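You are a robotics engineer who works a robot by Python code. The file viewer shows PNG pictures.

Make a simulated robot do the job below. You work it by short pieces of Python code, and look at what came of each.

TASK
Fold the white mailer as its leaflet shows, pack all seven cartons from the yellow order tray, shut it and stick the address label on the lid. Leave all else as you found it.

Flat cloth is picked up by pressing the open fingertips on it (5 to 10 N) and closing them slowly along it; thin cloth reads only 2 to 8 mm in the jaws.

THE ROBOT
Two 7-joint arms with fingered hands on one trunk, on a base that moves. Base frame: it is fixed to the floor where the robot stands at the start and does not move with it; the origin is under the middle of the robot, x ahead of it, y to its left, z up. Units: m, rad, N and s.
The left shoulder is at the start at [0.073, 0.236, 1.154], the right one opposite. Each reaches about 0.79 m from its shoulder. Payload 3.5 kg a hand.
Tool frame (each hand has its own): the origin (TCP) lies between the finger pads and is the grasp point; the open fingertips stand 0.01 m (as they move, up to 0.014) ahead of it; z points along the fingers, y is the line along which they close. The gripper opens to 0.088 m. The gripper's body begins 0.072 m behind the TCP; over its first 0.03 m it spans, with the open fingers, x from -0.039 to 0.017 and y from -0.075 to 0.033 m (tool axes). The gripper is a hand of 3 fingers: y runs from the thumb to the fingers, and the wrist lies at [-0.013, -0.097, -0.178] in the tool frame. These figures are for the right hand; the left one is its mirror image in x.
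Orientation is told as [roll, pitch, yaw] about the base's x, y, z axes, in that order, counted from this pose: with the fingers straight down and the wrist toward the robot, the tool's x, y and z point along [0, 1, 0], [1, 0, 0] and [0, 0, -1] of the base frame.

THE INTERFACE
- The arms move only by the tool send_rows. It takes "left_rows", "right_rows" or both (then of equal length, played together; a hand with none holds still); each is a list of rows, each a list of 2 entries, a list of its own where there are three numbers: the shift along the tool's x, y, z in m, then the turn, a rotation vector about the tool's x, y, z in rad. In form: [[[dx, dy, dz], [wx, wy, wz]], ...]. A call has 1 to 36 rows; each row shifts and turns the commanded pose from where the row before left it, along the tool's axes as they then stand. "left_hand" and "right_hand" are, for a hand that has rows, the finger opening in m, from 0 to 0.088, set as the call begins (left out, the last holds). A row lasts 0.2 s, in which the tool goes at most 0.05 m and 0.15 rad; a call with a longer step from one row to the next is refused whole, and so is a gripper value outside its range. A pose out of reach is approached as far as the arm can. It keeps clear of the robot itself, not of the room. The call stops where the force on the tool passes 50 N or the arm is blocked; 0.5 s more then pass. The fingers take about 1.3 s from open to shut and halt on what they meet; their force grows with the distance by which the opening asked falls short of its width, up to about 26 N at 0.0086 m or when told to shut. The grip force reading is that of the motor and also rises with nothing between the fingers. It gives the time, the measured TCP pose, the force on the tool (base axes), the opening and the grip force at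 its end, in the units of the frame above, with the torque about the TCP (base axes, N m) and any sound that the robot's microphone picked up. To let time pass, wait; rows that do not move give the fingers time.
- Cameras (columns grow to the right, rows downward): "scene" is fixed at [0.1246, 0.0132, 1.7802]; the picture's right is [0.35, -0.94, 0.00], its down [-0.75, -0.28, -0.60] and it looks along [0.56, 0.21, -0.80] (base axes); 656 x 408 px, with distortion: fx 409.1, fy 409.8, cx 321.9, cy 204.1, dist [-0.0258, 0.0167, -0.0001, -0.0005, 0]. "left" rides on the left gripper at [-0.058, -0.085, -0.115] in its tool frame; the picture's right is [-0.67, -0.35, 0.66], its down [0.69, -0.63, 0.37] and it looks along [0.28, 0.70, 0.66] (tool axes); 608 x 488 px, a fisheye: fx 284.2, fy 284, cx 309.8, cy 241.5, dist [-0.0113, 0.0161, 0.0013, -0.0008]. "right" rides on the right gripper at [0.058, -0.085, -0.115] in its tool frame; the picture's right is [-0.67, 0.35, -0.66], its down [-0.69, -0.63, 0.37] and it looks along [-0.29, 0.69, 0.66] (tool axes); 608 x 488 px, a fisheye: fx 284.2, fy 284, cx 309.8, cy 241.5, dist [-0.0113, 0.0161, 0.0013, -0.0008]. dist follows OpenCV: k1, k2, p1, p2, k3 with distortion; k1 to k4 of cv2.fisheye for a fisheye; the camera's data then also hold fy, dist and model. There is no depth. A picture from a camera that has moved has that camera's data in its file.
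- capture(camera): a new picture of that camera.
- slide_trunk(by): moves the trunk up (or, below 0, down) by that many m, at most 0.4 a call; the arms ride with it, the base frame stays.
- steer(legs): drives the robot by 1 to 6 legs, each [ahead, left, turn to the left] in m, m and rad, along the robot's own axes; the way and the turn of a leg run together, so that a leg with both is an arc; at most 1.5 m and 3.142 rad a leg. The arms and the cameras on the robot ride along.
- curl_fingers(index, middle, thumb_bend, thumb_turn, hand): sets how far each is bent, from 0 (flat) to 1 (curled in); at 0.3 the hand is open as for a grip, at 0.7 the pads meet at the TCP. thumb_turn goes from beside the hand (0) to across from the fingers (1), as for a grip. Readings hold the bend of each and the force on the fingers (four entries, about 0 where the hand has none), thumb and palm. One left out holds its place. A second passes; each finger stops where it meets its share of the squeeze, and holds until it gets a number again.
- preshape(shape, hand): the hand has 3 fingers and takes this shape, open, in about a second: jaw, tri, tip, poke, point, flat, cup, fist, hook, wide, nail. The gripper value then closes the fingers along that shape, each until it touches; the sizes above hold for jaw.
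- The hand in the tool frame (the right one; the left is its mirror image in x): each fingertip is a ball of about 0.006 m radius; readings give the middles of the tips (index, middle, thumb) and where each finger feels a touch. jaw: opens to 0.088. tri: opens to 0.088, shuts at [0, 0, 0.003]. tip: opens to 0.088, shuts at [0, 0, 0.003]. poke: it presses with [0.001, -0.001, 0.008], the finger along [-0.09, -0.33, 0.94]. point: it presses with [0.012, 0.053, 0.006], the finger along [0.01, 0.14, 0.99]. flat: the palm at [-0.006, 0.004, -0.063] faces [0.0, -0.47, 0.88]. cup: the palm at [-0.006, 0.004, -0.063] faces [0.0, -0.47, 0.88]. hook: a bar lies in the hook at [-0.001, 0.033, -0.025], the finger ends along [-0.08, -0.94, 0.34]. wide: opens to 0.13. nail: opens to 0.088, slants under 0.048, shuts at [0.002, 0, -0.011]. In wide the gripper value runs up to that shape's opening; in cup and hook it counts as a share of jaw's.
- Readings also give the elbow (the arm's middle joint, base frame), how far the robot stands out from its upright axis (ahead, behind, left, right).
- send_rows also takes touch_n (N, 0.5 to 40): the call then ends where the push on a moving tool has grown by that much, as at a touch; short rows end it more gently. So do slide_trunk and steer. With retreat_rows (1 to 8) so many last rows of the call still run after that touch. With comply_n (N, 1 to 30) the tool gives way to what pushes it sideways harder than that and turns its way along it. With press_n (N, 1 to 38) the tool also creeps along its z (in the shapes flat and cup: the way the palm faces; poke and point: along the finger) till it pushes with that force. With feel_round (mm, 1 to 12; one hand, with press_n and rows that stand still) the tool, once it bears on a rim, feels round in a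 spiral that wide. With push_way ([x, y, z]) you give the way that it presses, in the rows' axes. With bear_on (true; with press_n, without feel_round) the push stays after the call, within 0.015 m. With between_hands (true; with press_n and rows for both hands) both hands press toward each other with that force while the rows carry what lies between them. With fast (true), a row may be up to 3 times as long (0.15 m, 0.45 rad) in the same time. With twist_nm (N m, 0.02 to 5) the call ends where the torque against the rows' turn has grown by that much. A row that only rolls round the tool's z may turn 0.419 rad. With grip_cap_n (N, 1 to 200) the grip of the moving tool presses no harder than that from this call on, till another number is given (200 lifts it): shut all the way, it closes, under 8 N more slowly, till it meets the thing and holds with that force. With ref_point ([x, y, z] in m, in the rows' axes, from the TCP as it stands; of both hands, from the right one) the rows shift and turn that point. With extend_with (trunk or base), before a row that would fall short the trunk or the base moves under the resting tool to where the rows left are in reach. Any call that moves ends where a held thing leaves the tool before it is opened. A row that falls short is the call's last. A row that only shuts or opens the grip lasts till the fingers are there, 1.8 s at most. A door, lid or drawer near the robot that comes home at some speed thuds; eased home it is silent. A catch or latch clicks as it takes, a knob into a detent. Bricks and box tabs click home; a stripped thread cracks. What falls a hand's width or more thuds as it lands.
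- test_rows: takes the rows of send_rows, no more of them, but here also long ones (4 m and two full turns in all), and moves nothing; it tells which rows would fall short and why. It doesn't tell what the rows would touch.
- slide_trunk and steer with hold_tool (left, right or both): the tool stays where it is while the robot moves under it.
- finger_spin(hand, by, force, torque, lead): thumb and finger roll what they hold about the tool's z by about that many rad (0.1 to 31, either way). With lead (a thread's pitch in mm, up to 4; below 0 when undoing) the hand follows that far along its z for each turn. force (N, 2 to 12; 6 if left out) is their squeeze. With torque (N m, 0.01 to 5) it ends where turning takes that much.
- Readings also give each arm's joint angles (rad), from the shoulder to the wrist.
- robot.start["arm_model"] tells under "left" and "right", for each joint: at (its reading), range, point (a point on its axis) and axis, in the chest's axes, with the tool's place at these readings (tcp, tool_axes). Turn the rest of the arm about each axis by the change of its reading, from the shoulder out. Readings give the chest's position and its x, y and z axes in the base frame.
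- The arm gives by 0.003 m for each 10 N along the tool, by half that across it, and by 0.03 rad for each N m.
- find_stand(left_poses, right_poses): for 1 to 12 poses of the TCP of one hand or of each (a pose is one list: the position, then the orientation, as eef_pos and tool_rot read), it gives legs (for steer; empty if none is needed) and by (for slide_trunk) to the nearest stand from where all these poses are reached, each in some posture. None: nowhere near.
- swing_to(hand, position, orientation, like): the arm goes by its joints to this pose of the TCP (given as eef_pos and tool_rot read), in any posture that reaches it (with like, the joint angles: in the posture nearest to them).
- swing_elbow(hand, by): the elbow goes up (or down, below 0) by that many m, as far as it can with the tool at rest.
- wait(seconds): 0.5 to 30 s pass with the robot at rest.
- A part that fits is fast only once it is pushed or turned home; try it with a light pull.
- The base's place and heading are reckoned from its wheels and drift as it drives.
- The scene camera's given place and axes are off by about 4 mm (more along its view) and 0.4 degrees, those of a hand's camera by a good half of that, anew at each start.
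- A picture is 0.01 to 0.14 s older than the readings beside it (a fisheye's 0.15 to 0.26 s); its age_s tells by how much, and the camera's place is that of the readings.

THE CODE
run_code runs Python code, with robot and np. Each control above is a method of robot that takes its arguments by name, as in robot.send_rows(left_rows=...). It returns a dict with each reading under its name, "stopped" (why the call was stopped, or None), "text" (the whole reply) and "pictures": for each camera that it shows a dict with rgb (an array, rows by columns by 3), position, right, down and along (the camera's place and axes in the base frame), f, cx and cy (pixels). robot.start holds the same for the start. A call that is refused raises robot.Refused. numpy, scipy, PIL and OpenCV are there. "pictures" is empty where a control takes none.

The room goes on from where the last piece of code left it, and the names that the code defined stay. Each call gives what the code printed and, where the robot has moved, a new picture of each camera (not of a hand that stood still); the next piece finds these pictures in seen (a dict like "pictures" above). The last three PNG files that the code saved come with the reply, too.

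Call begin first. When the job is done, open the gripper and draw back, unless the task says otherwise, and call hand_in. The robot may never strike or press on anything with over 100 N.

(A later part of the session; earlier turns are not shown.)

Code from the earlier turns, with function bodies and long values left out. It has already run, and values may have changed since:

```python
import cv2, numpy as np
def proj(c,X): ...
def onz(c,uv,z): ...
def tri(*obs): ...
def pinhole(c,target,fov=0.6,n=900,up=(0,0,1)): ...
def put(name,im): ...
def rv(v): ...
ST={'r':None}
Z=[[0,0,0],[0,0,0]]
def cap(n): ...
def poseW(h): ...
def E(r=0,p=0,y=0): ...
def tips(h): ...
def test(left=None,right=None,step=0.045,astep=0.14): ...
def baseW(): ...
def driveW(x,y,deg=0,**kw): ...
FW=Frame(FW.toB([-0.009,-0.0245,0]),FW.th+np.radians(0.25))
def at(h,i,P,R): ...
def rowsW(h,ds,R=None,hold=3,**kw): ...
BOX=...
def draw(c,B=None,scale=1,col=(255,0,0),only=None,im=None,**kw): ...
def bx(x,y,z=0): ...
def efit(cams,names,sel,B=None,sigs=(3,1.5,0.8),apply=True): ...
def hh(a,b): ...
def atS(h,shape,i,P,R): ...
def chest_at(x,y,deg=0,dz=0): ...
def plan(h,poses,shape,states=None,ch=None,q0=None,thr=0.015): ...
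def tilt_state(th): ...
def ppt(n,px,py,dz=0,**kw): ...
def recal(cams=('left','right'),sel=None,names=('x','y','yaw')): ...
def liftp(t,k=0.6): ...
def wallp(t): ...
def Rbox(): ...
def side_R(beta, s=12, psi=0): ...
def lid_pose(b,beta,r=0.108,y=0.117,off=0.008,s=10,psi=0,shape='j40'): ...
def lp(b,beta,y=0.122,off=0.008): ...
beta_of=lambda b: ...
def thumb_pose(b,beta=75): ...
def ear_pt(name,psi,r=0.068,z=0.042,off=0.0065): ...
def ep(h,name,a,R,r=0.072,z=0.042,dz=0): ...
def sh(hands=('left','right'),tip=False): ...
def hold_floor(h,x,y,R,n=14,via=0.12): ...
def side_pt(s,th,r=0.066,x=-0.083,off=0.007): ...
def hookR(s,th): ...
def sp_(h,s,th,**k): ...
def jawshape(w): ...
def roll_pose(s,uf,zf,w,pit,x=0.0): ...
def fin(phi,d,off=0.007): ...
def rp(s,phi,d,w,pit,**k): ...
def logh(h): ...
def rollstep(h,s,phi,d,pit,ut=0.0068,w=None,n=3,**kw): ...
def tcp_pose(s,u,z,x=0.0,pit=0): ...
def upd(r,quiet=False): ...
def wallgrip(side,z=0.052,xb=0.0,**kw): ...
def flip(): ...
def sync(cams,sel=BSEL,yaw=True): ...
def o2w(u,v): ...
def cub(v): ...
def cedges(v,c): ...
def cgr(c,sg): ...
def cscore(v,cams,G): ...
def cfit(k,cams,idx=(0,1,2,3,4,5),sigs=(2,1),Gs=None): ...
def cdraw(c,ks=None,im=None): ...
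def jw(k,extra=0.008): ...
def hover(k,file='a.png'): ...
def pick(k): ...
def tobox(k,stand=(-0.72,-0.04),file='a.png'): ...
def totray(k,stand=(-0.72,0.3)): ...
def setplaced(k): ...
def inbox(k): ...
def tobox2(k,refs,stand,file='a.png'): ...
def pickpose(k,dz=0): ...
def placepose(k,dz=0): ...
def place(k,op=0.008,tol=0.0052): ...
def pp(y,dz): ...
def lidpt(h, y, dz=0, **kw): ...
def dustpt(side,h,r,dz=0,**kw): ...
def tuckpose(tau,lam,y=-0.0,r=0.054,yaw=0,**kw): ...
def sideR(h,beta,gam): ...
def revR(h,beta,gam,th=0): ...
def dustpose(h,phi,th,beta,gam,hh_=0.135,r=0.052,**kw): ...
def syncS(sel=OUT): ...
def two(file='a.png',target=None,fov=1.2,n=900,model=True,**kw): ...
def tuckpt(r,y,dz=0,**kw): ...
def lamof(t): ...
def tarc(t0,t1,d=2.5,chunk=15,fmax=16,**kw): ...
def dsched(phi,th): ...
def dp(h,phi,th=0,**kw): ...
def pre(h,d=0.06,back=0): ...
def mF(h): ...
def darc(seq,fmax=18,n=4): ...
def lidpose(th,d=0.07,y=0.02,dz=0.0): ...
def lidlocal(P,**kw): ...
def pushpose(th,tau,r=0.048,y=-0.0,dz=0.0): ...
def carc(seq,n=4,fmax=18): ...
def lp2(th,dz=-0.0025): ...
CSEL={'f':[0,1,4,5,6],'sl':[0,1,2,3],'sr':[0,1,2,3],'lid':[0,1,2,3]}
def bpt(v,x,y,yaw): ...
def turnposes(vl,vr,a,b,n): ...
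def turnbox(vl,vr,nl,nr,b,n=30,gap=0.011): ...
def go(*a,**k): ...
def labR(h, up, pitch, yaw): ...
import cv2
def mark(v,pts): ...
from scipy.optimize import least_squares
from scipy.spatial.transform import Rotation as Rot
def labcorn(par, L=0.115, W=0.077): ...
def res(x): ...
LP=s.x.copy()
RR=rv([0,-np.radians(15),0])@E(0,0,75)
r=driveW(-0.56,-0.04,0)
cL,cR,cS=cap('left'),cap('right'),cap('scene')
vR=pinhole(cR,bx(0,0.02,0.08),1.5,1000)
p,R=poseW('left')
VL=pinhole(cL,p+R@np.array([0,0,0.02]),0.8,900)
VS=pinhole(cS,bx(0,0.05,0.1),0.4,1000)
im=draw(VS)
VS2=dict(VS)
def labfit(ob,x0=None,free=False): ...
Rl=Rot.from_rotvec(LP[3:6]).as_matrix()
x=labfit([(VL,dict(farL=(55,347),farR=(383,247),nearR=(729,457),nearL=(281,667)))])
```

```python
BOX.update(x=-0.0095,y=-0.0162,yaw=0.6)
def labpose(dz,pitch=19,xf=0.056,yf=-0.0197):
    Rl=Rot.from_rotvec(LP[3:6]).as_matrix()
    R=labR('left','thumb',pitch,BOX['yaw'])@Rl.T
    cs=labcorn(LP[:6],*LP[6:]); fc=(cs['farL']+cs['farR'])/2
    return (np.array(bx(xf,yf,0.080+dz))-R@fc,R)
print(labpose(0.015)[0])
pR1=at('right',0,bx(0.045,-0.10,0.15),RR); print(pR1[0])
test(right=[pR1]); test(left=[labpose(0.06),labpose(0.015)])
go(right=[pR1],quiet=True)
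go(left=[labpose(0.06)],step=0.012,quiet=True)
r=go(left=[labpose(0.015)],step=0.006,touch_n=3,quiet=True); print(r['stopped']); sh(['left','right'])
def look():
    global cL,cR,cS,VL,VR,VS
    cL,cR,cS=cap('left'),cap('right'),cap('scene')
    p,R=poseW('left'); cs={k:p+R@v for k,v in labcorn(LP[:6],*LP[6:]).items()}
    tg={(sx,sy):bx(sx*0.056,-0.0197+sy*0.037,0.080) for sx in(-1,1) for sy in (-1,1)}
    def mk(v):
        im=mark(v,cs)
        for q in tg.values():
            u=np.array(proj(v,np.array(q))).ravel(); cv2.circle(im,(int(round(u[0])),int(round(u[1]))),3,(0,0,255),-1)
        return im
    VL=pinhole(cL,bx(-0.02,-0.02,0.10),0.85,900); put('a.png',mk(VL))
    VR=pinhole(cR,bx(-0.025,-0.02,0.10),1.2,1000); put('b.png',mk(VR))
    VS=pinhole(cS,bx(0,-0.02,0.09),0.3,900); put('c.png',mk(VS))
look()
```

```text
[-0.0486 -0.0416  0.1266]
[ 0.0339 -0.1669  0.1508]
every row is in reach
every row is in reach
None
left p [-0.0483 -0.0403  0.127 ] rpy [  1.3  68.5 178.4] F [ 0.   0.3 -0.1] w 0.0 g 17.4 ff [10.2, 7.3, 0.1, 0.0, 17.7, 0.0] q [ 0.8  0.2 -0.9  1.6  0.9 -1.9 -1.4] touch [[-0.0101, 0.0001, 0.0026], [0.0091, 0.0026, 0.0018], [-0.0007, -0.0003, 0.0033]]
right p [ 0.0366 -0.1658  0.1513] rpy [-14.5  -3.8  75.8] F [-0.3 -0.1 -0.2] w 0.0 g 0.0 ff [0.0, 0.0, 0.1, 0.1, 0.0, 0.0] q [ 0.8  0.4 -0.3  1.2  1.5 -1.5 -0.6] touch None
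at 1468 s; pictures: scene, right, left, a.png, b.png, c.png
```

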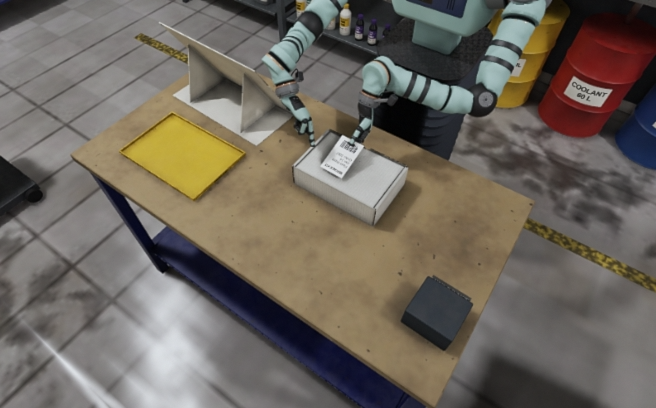

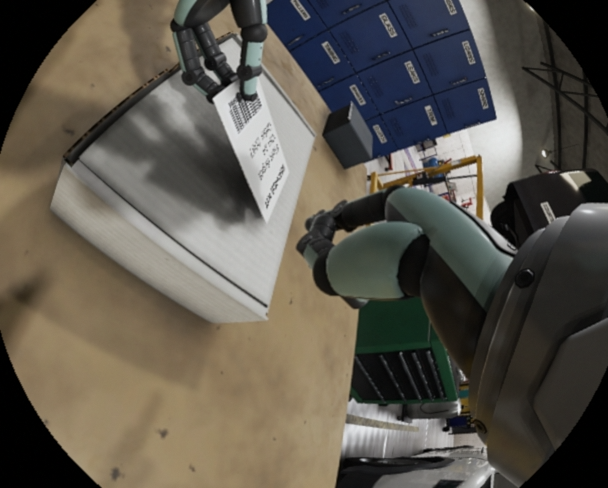

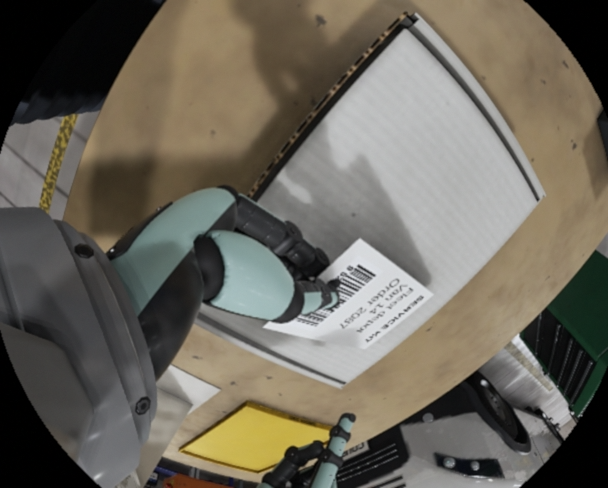

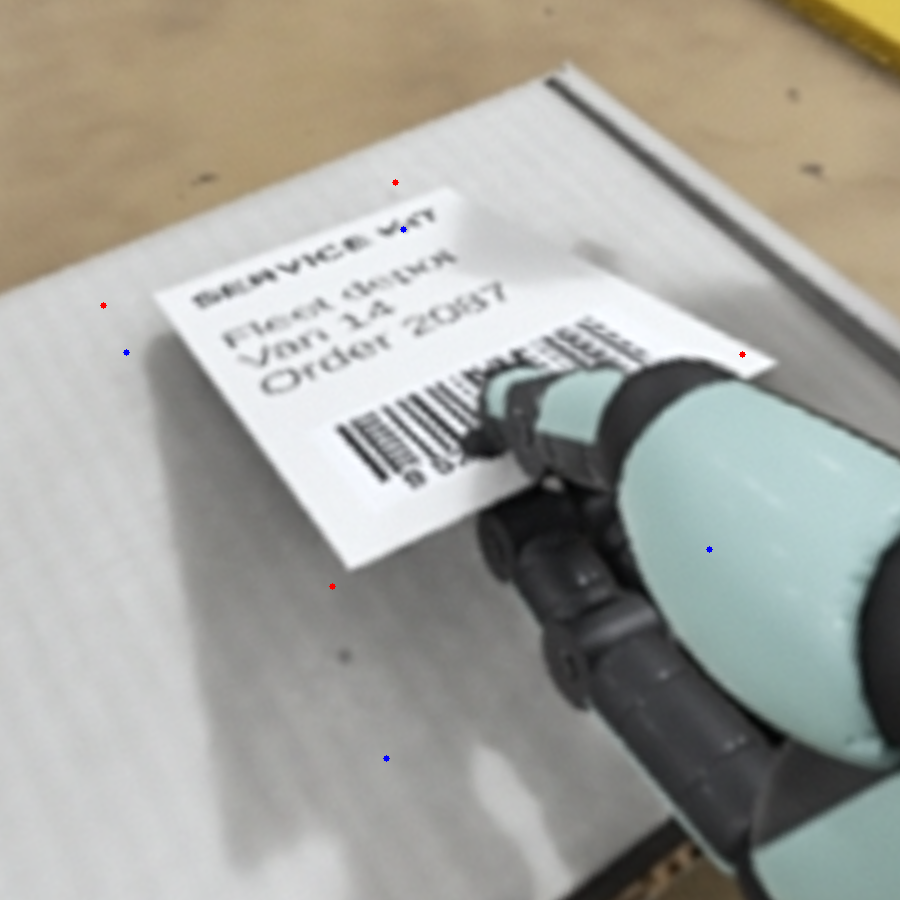

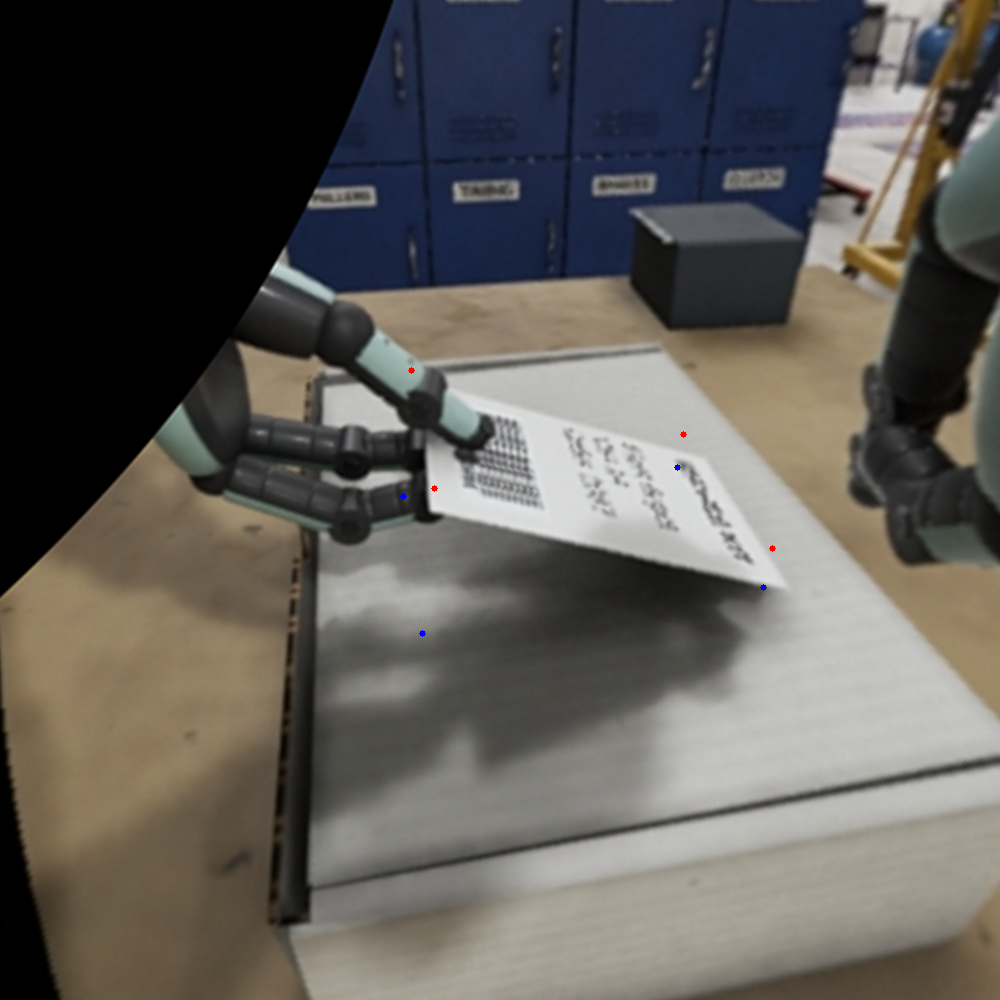

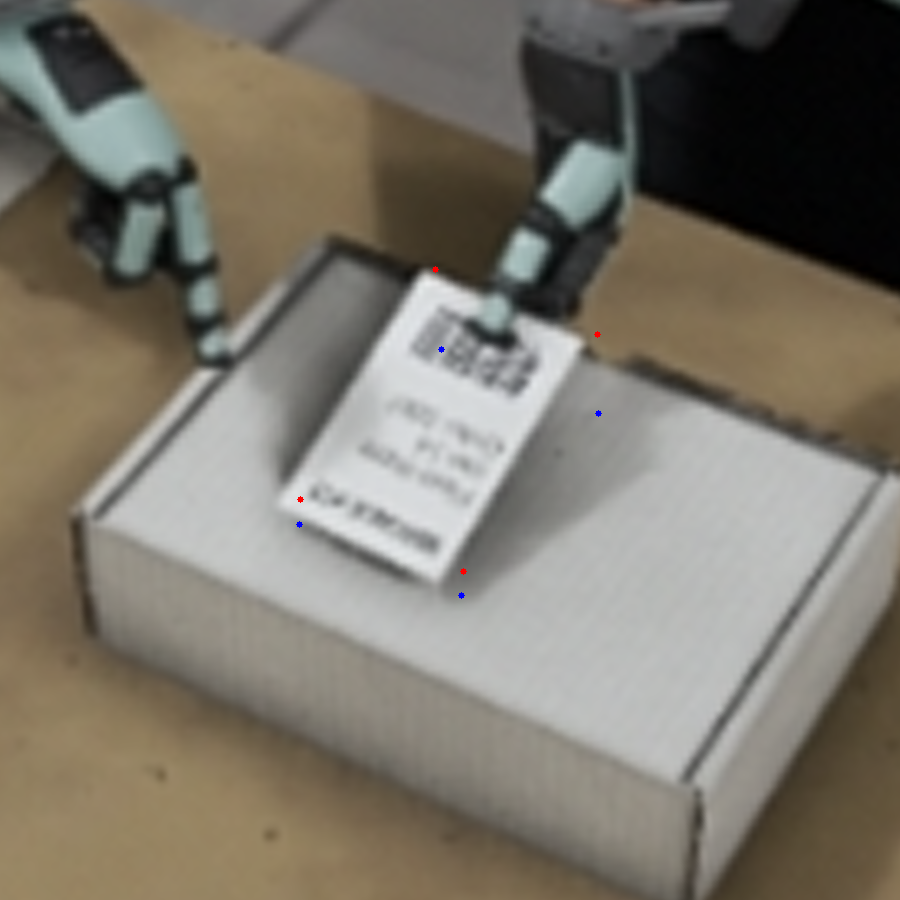

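```python
for k,a,b in (('farL',(153,296),(703,456)),('farR',(450,187),(787,588)),('nearR',(777,364),(428,510))):
    t=tri((VL,a),(VR,b)); print(k,t, np.round(Rbox().T@(t[0]-np.array(bx(0,0,0))),4))
x=labfit([(VL,dict(farL=(153,296),farR=(450,187),nearR=(777,364),nearL=(350,571))),(VR,dict(farL=(703,456),farR=(787,588),nearR=(428,510)))])
p,R=poseW('left')
print({k:np.round(Rbox().T@(p+R@v-np.array(bx(0,0,0))),4) for k,v in labcorn(x,*LP[6:]).items()})
# lowest points of the fingers' backs, assumed in the plane of the middle finger
def ony(v,uv,y):
    a=np.array(v['position']); b=np.array(onz(v,uv,0.05)); return a+(b-a)*(y-a[1])/(b[1]-a[1])
for uv in ((350,545),(205,492),(430,522)): print(uv,np.round(ony(VR,uv,p[1]-0.014),4))
```

```text
farL (array([ 0.0504, -0.0086,  0.0901]), [5.6, 3.2]) [0.06   0.007  0.0901]
farR (array([ 0.0456, -0.0849,  0.0899]), [4.8, 3.8]) [ 0.0544 -0.0693  0.0899]
nearR (array([-0.061 , -0.0777,  0.1287]), [1.5, 0.9]) [-0.0522 -0.061   0.1287]
[0.0007 0.0008 0.0458] [1.9 0.8 0.3] [ 5.8 -4.2 -3.8 -3.  -7.3  2.   4.6 -2.7 -4.4  4.  -8.4 -2.7 -0.7 -2.  -1.2]
TCP in label frame [-0.0001 -0.0023 -0.0458]
{'farL': array([0.0584, 0.0055, 0.0904]), 'farR': array([ 0.053 , -0.0679,  0.091 ]), 'nearR': array([-0.052 , -0.0597,  0.1286]), 'nearL': array([-0.0466,  0.0137,  0.1279])}
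(350, 545) [-0.084  -0.0543  0.1017]
(205, 492) [-0.1211 -0.0543  0.1259]
(430, 522) [-0.0592 -0.0543  0.1073]
at 1468 s; pictures: none, as the robot has not moved
```

```python
LP[:6]=x
pR2=at('right',0,bx(0.044,-0.0197,0.108),RR)
r=go(left=[labpose(0.008,17.5)],right=[pR2],step=0.015,quiet=True); print(r['stopped'])
r=go(left=[labpose(-0.001,17.5)],step=0.003,touch_n=2.5,quiet=True); print(r['stopped']); sh(['left','right'])
look()
```

```text
None
None
left p [-0.0498 -0.0357  0.1109] rpy [  -0.7   70.6 -179.3] F [-0.4  0.5 -0.4] w 0.0 g 18.0 ff [9.6, 6.1, 0.0, 0.0, 15.7, 0.0] q [ 0.8  0.2 -0.9  1.6  0.8 -1.9 -1.4] touch [[-0.008, 0.0002, 0.0036], [0.0111, 0.001, 0.0019], [0.0004, 0.0007, 0.003]]
right p [ 0.0342 -0.0845  0.1096] rpy [-14.5  -3.8  75.8] F [-0.2  0.1 -0.7] w 0.0 g 0.1 ff [0.0, 0.0, 0.0, 0.0, 0.1, 0.0] q [ 0.9  0.2 -0.4  1.1  1.3 -1.3 -0.6] touch None
at 1471 s; pictures: scene, right, left, a.png, b.png, c.png
```

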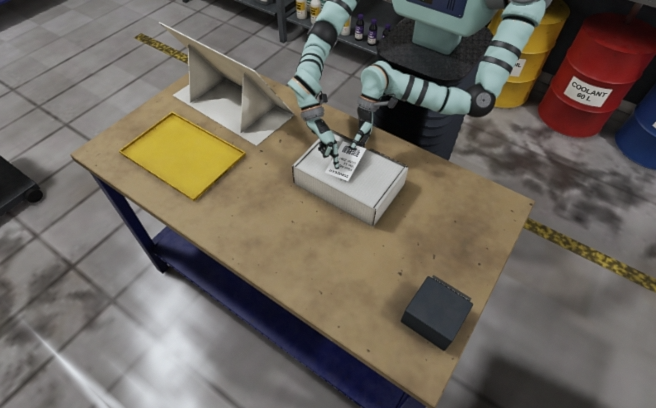

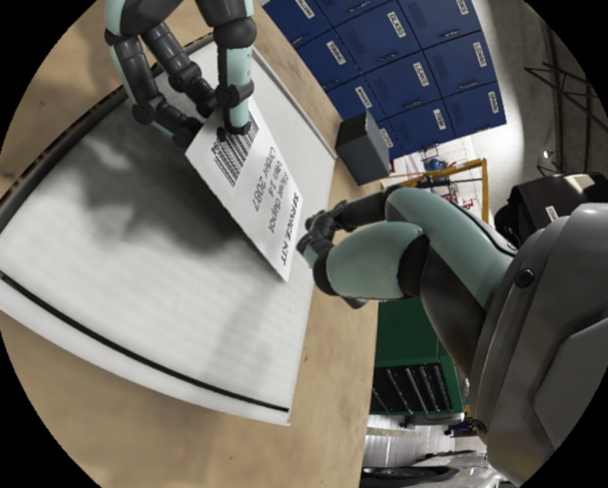

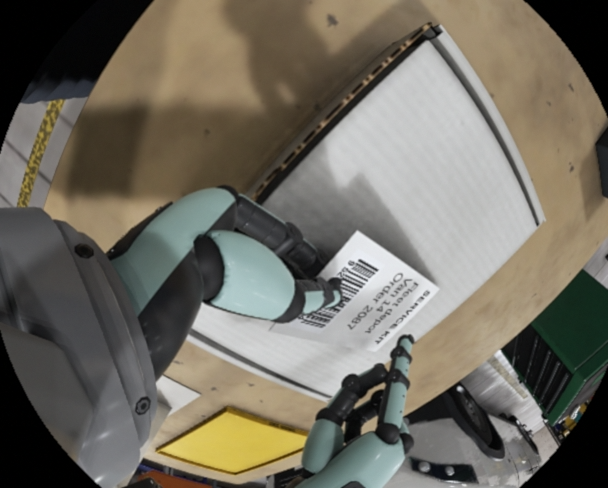

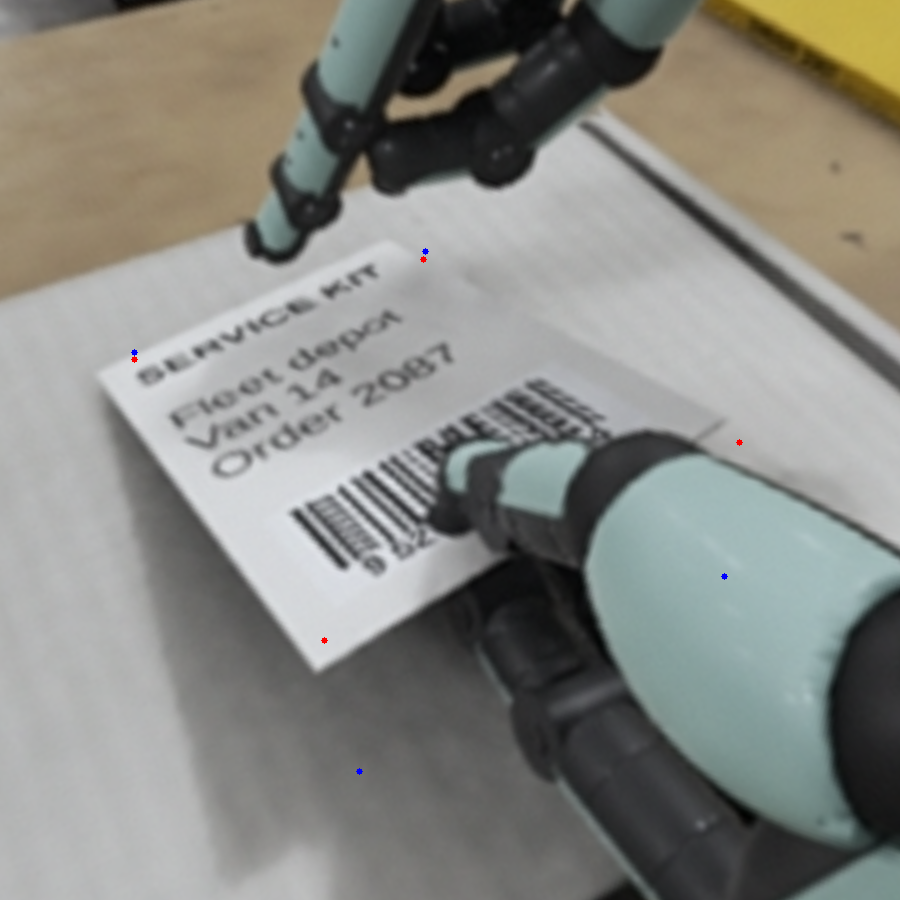

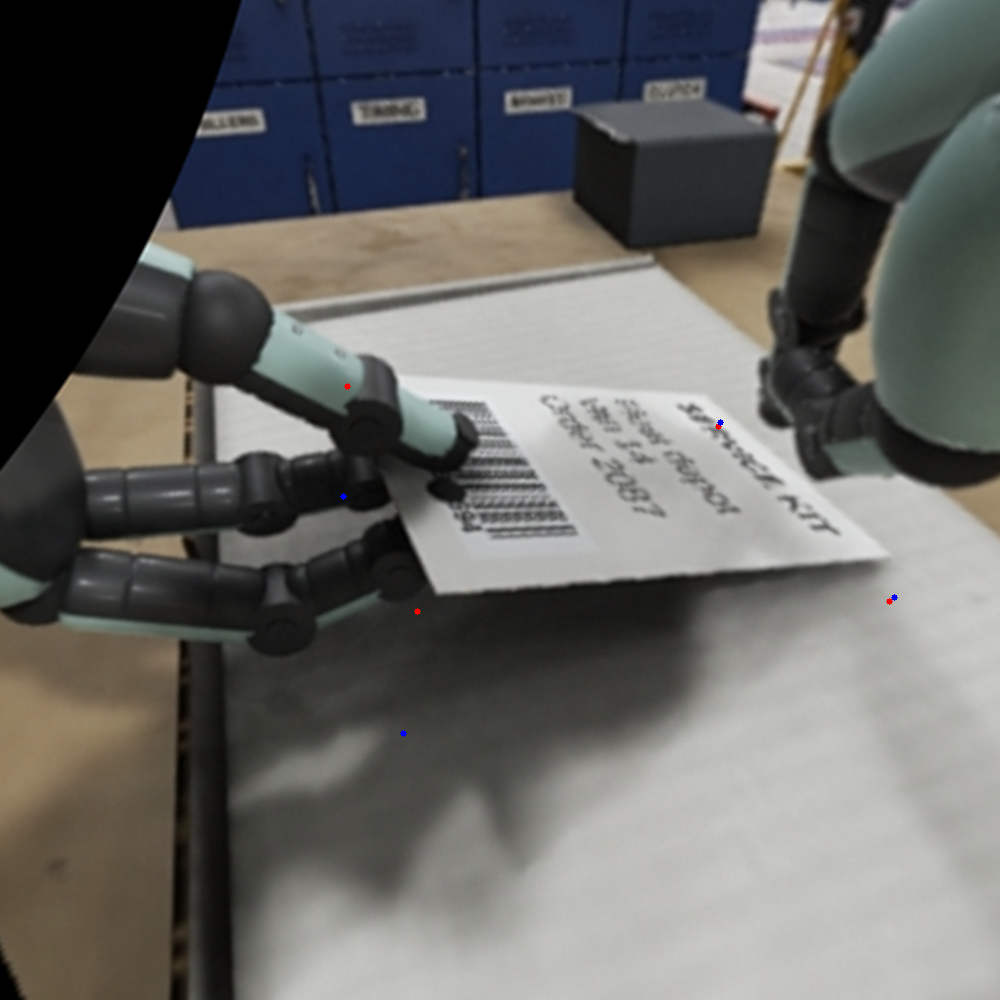

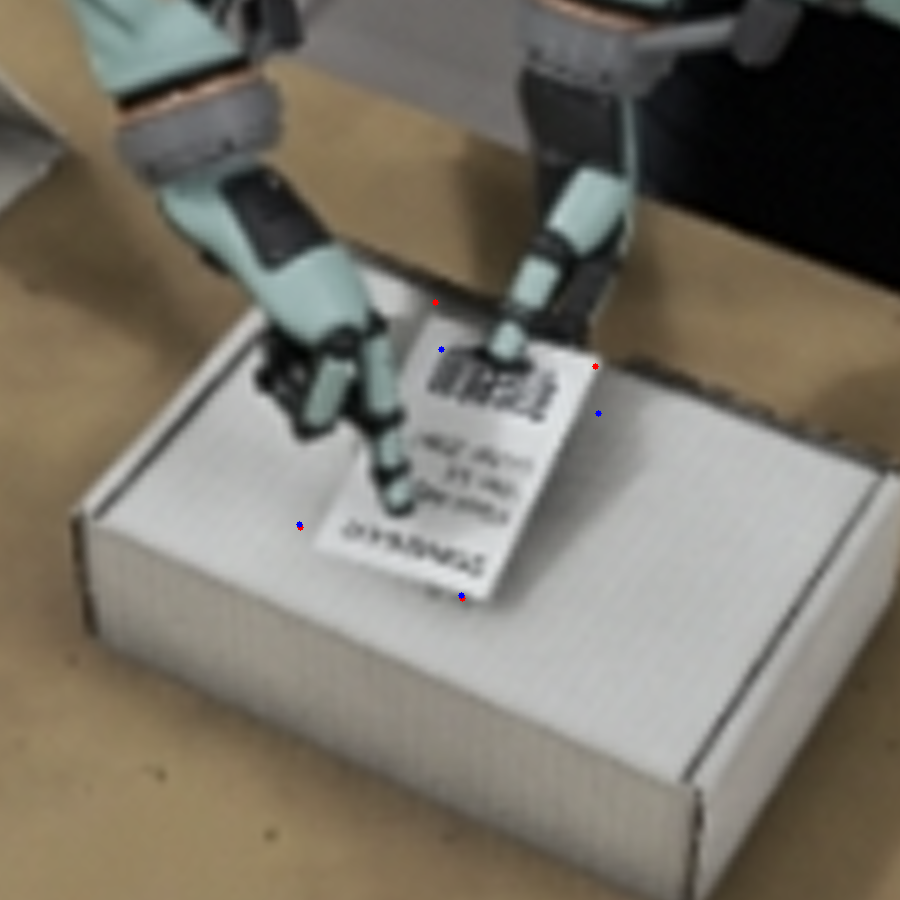

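```python
def inbox(P): return np.round(Rbox().T@(np.array(P)-np.array(bx(0,0,0))),4)
for k,a,b in (('farL',(97,374),(705,393)),('farR',(390,240),(891,556)),('nearR',(725,420),(438,594))):
    t=tri((VL,a),(VR,b)); print(k,t[1], inbox(t[0]))
ims=[]
for i in range(4):
    v=pinhole(cap('left'),bx(-0.02,-0.02,0.10),0.85,450); ims.append(v['rgb'])
put('a.png',np.vstack([np.hstack(ims[:2]),np.hstack(ims[2:])]))
print(inbox(tips('right')[0]))
```

```text
farL [12.2, 8.8] [0.054  0.0267 0.0828]
farR [1.4, 1.5] [ 0.0597 -0.0489  0.0842]
nearR [0.5, 0.5] [-0.0472 -0.0555  0.1137]
[ 0.0456 -0.019   0.1078]
at 1471 s; pictures: a.png
```

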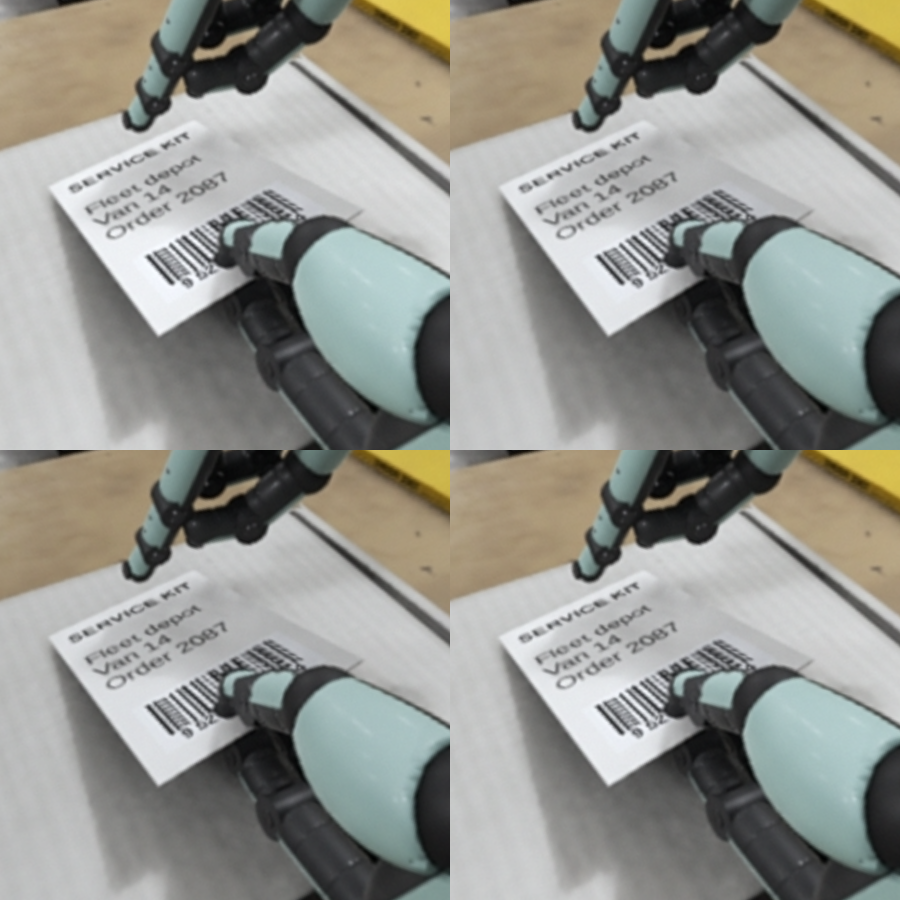

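```python
r=rowsW('left',[(0,0,-0.001)]*4,hold=3,left_hand=0.0,grip_cap_n=9); sh(['left']); print(np.round(mF('left'),1))
ims=[]
for i in range(4):
    robot.wait(seconds=0.5+0.037*i)
    v=pinhole(cap('left'),bx(-0.02,-0.02,0.10),0.85,450); ims.append(v['rgb'])
upd(robot.send_rows(left_rows=[Z]))
look()
put('c.png',np.vstack([np.hstack(ims[:2]),np.hstack(ims[2:])]))
```

```text
left p [-0.049  -0.0366  0.1086] rpy [  -0.9   70.6 -179.2] F [ 0.1  0.7 -0.2] w 0.0 g 9.7 ff [4.9, 3.4, 0.1, 0.0, 8.4, 0.0] q [ 0.8  0.2 -1.   1.6  0.8 -1.9 -1.4] touch [[-0.005, 0.0015, 0.0034], [0.0097, 0.0007, 0.0019], [0.0017, 0.0002, 0.0026]]
[0.  0.  0.2]
at 1475 s; pictures: scene, left, a.png, b.png, c.png
```

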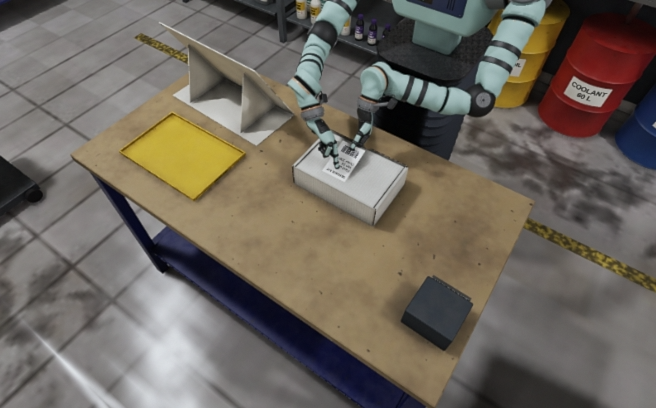

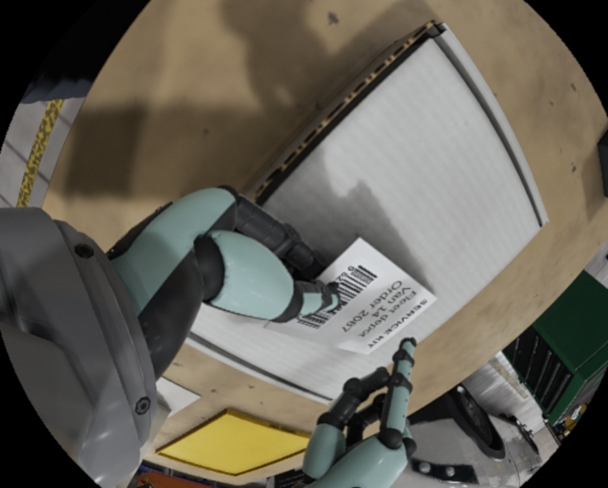

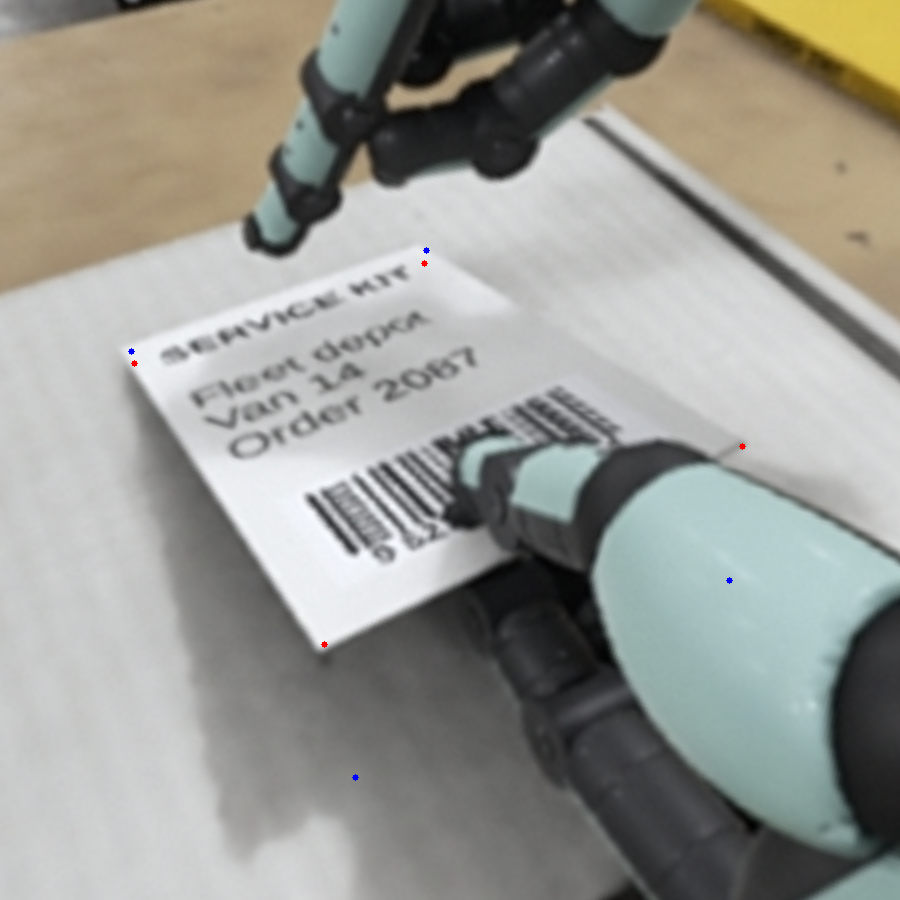

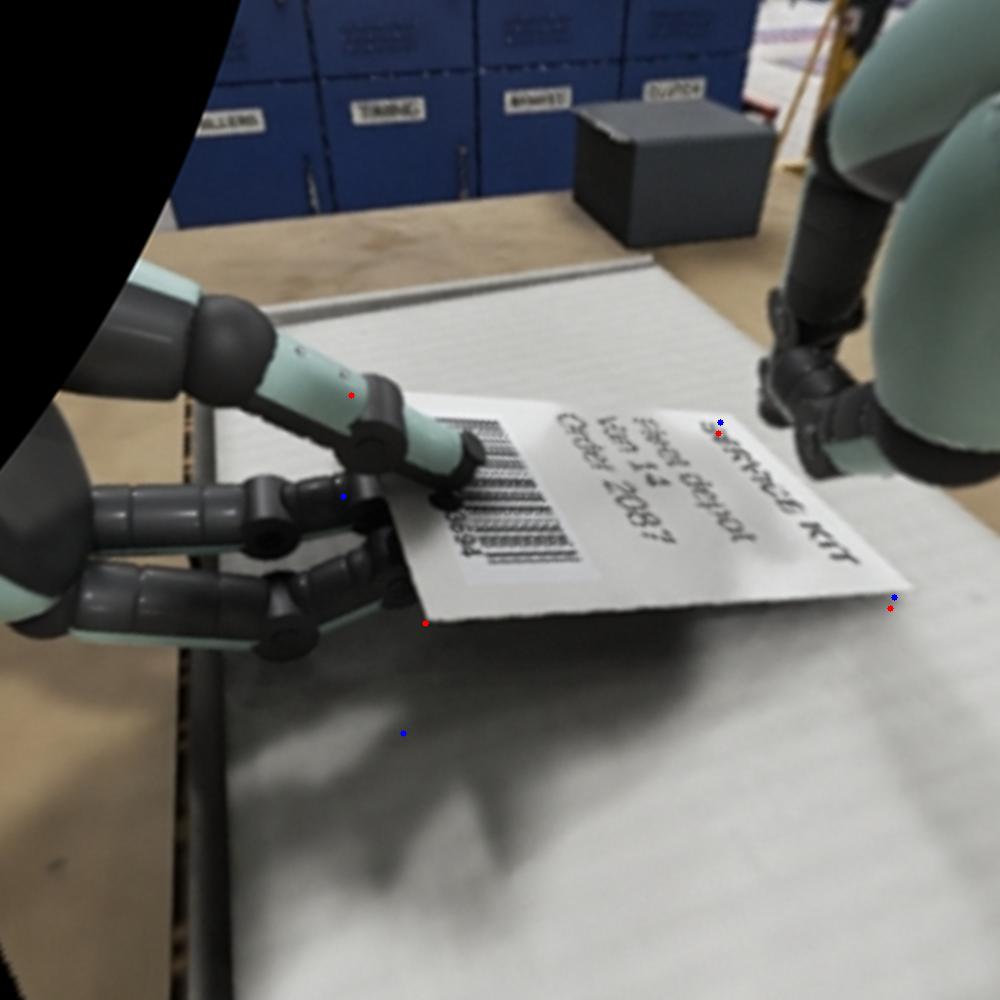

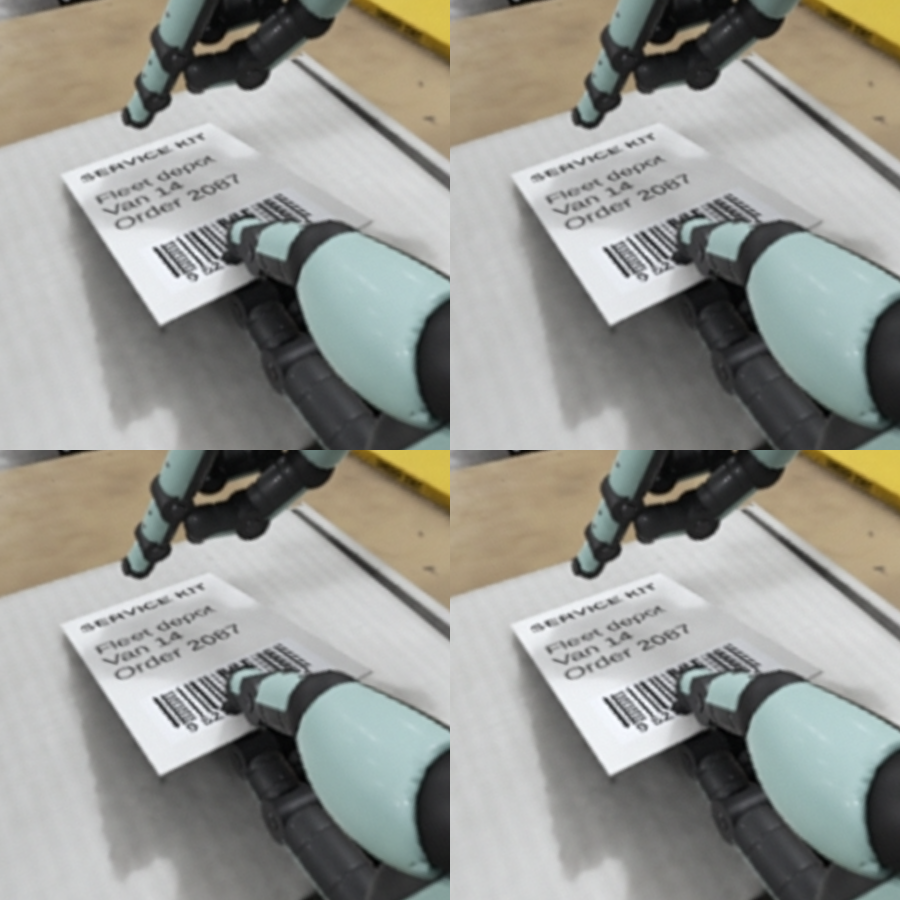

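```python
go(right=[at('right',0,bx(0.047,-0.0197,0.097),RR)],step=0.005,quiet=True)
for k in range(12):
    r=rowsW('right',[(0,0,-0.001)],hold=2)
    ff=r['right_finger forces']; print(inbox(tips('right')[0]),ff[0],np.round(mF('right'),1))
    if ff[0]>0.6: break
r=upd(robot.send_rows(right_rows=[Z]*5,press_n=1.5,bear_on=True)); print(r['stopped'],inbox(tips('right')[0]),np.round(mF('right'),1)); sh(['left','right'])
look()
```

```text
[ 0.0462 -0.018   0.0962] 0.1 [-0.1 -0.1  0. ]
[ 0.046  -0.0211  0.0938] 0.1 [ 0.1  0.1 -0.3]
[ 0.0463 -0.0197  0.0941] 0.1 [ 0.2 -0.5 -0.1]
[ 0.0471 -0.0198  0.0929] 0.1 [ 0.4 -0.   0.4]
[ 0.048  -0.0202  0.0917] 0.0 [-0.2 -0.3 -0.3]
[ 0.0456 -0.0201  0.0905] 0.0 [-0.4 -0.1 -0. ]
[ 0.045  -0.0187  0.0892] 0.3 [ 0.1  0.3 -0.2]
[ 0.0478 -0.0168  0.0913] 0.1 [-0.4 -0.3  1. ]
[ 0.0461 -0.0154  0.09  ] 0.4 [-0.   0.1  0.7]
[ 0.0475 -0.0154  0.0892] 0.5 [0.  0.2 0.6]
[ 0.0481 -0.0141  0.0897] 2.5 [ 0.4 -0.2  2.2]
None [ 0.0473 -0.0134  0.089 ] [ 0.7 -0.3  2.2]
left p [-0.0491 -0.0366  0.1087] rpy [  -0.7   70.6 -179.1] F [-0.4 -0.8  0.6] w 0.0 g 8.8 ff [5.2, 2.8, 0.1, 0.0, 7.6, 0.0] q [ 0.8  0.2 -1.   1.6  0.8 -1.9 -1.4] touch [[-0.0049, 0.0012, 0.0029], [0.0107, 0.0011, 0.0024], [0.0007, 0.0002, 0.0026]]
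right p [ 0.0355 -0.0841  0.0886] rpy [-14.4  -4.1  75.7] F [ 1.3 -0.5  3. ] w 0.0806 g 0.0 ff [2.3, 0.0, 0.1, 0.0, 0.1, 0.0] q [ 0.9  0.2 -0.4  1.   1.3 -1.2 -0.7] touch [[0.0155, 0.0553, 0.0042], None, None]
at 1487 s; pictures: scene, right, a.png, b.png, c.png
```

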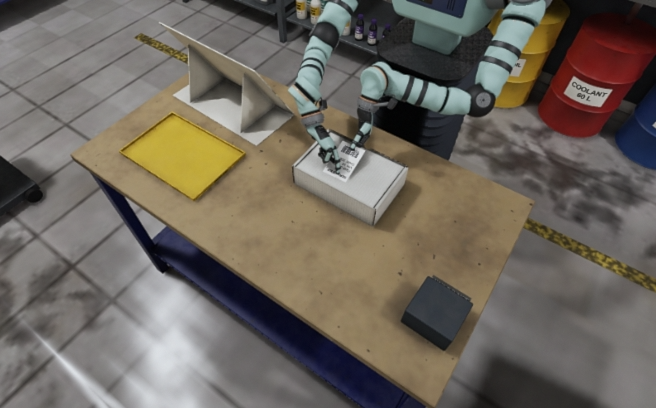

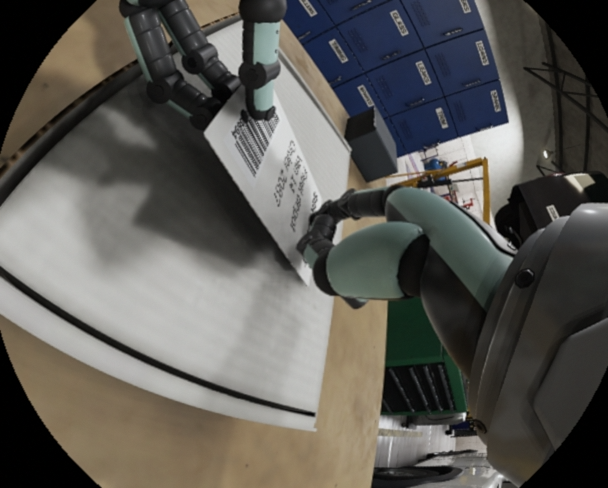

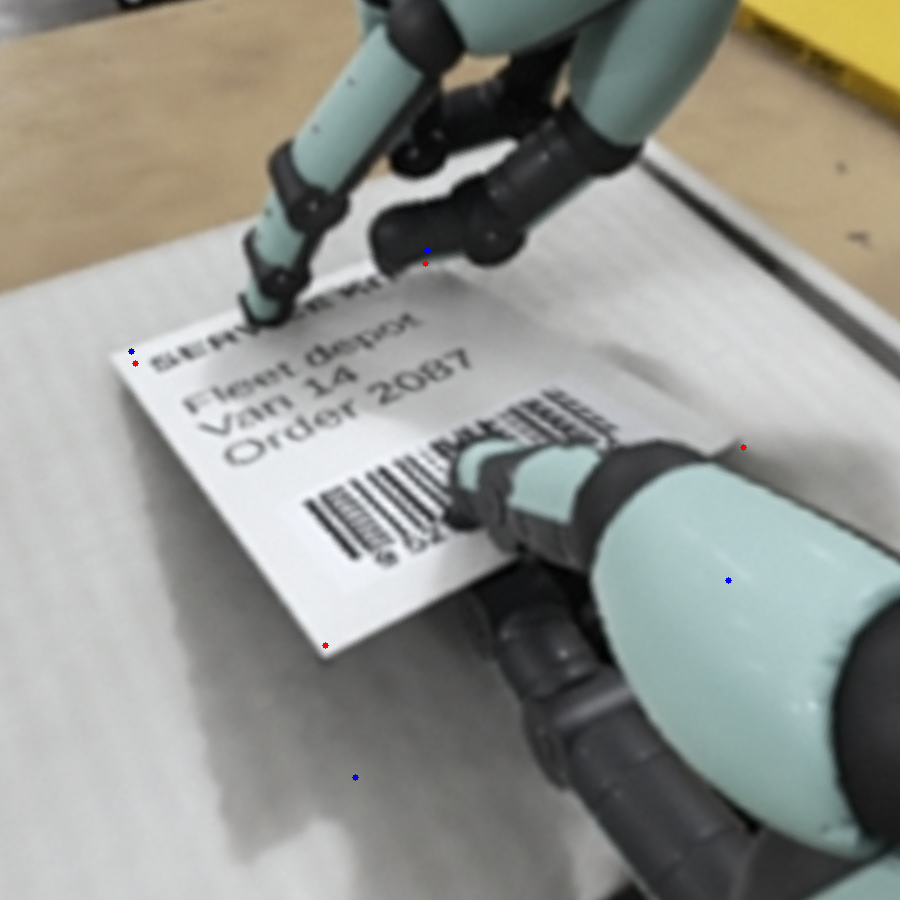

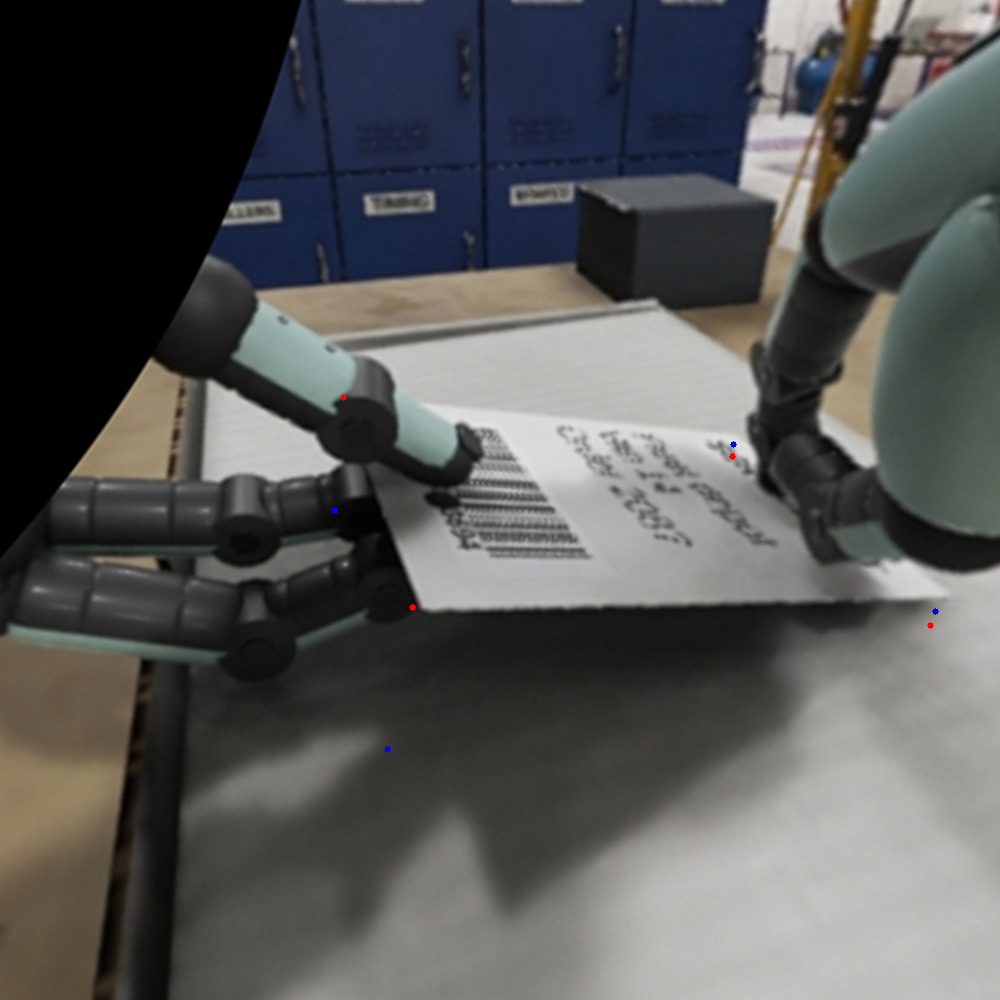

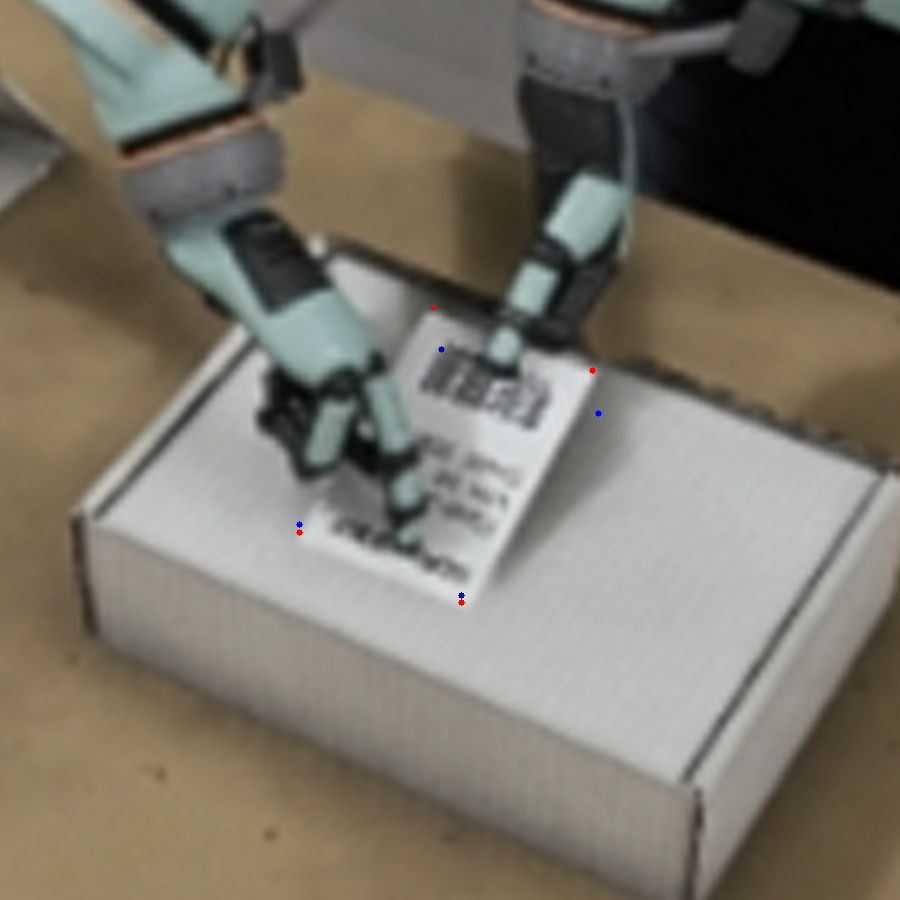

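```python
r=upd(robot.curl_fingers(thumb_bend=0.6,hand='left')); sh(['left','right']); print(inbox(tips('left')[0]),inbox(tips('left')[2]))
r=rowsW('left',[(-0.0015,0,0)]*8,hold=2,touch_n=4); print(r['stopped']); sh(['left','right'])
look()
```

```text
left p [-0.0495 -0.0367  0.109 ] rpy [  -0.7   70.6 -179.1] F [ 0.2 -0.1 -1.7] w 0.0058 g 0.2 ff [0.3, 0.1, 0.0, 0.1, 0.1, 0.0] q [ 0.8  0.2 -1.   1.6  0.8 -1.9 -1.4] touch [[-0.0051, -0.0009, 0.0031], None, None]
right p [ 0.0353 -0.0841  0.0887] rpy [-14.4  -4.2  75.7] F [ 1.2 -0.2  3.5] w 0.0 g 0.0 ff [2.8, 0.0, 0.0, 0.0, 0.0, 0.0] q [ 0.9  0.2 -0.4  1.   1.3 -1.2 -0.7] touch [[0.0151, 0.0543, 0.0042], None, None]
[-0.0387 -0.0146  0.103 ] [-0.0316 -0.0212  0.1223]
None
left p [-0.0625 -0.0372  0.1092] rpy [  -0.8   70.6 -179.2] F [0.5 0.1 0.5] w 0.0057 g 0.0 ff [0.1, 0.0, 0.1, 0.0, 0.0, 0.0] q [ 0.8  0.2 -1.   1.6  0.8 -1.9 -1.3] touch None
right p [ 0.0351 -0.0839  0.0887] rpy [-14.5  -3.9  75.7] F [0.6 0.2 0.9] w 0.0805 g 0.0 ff [0.6, 0.0, 0.0, 0.0, 0.1, 0.0] q [ 0.9  0.2 -0.4  1.1  1.3 -1.2 -0.7] touch [[0.0139, 0.0515, 0.0046], None, None]
at 1491 s; pictures: scene, left, a.png, b.png, c.png
```

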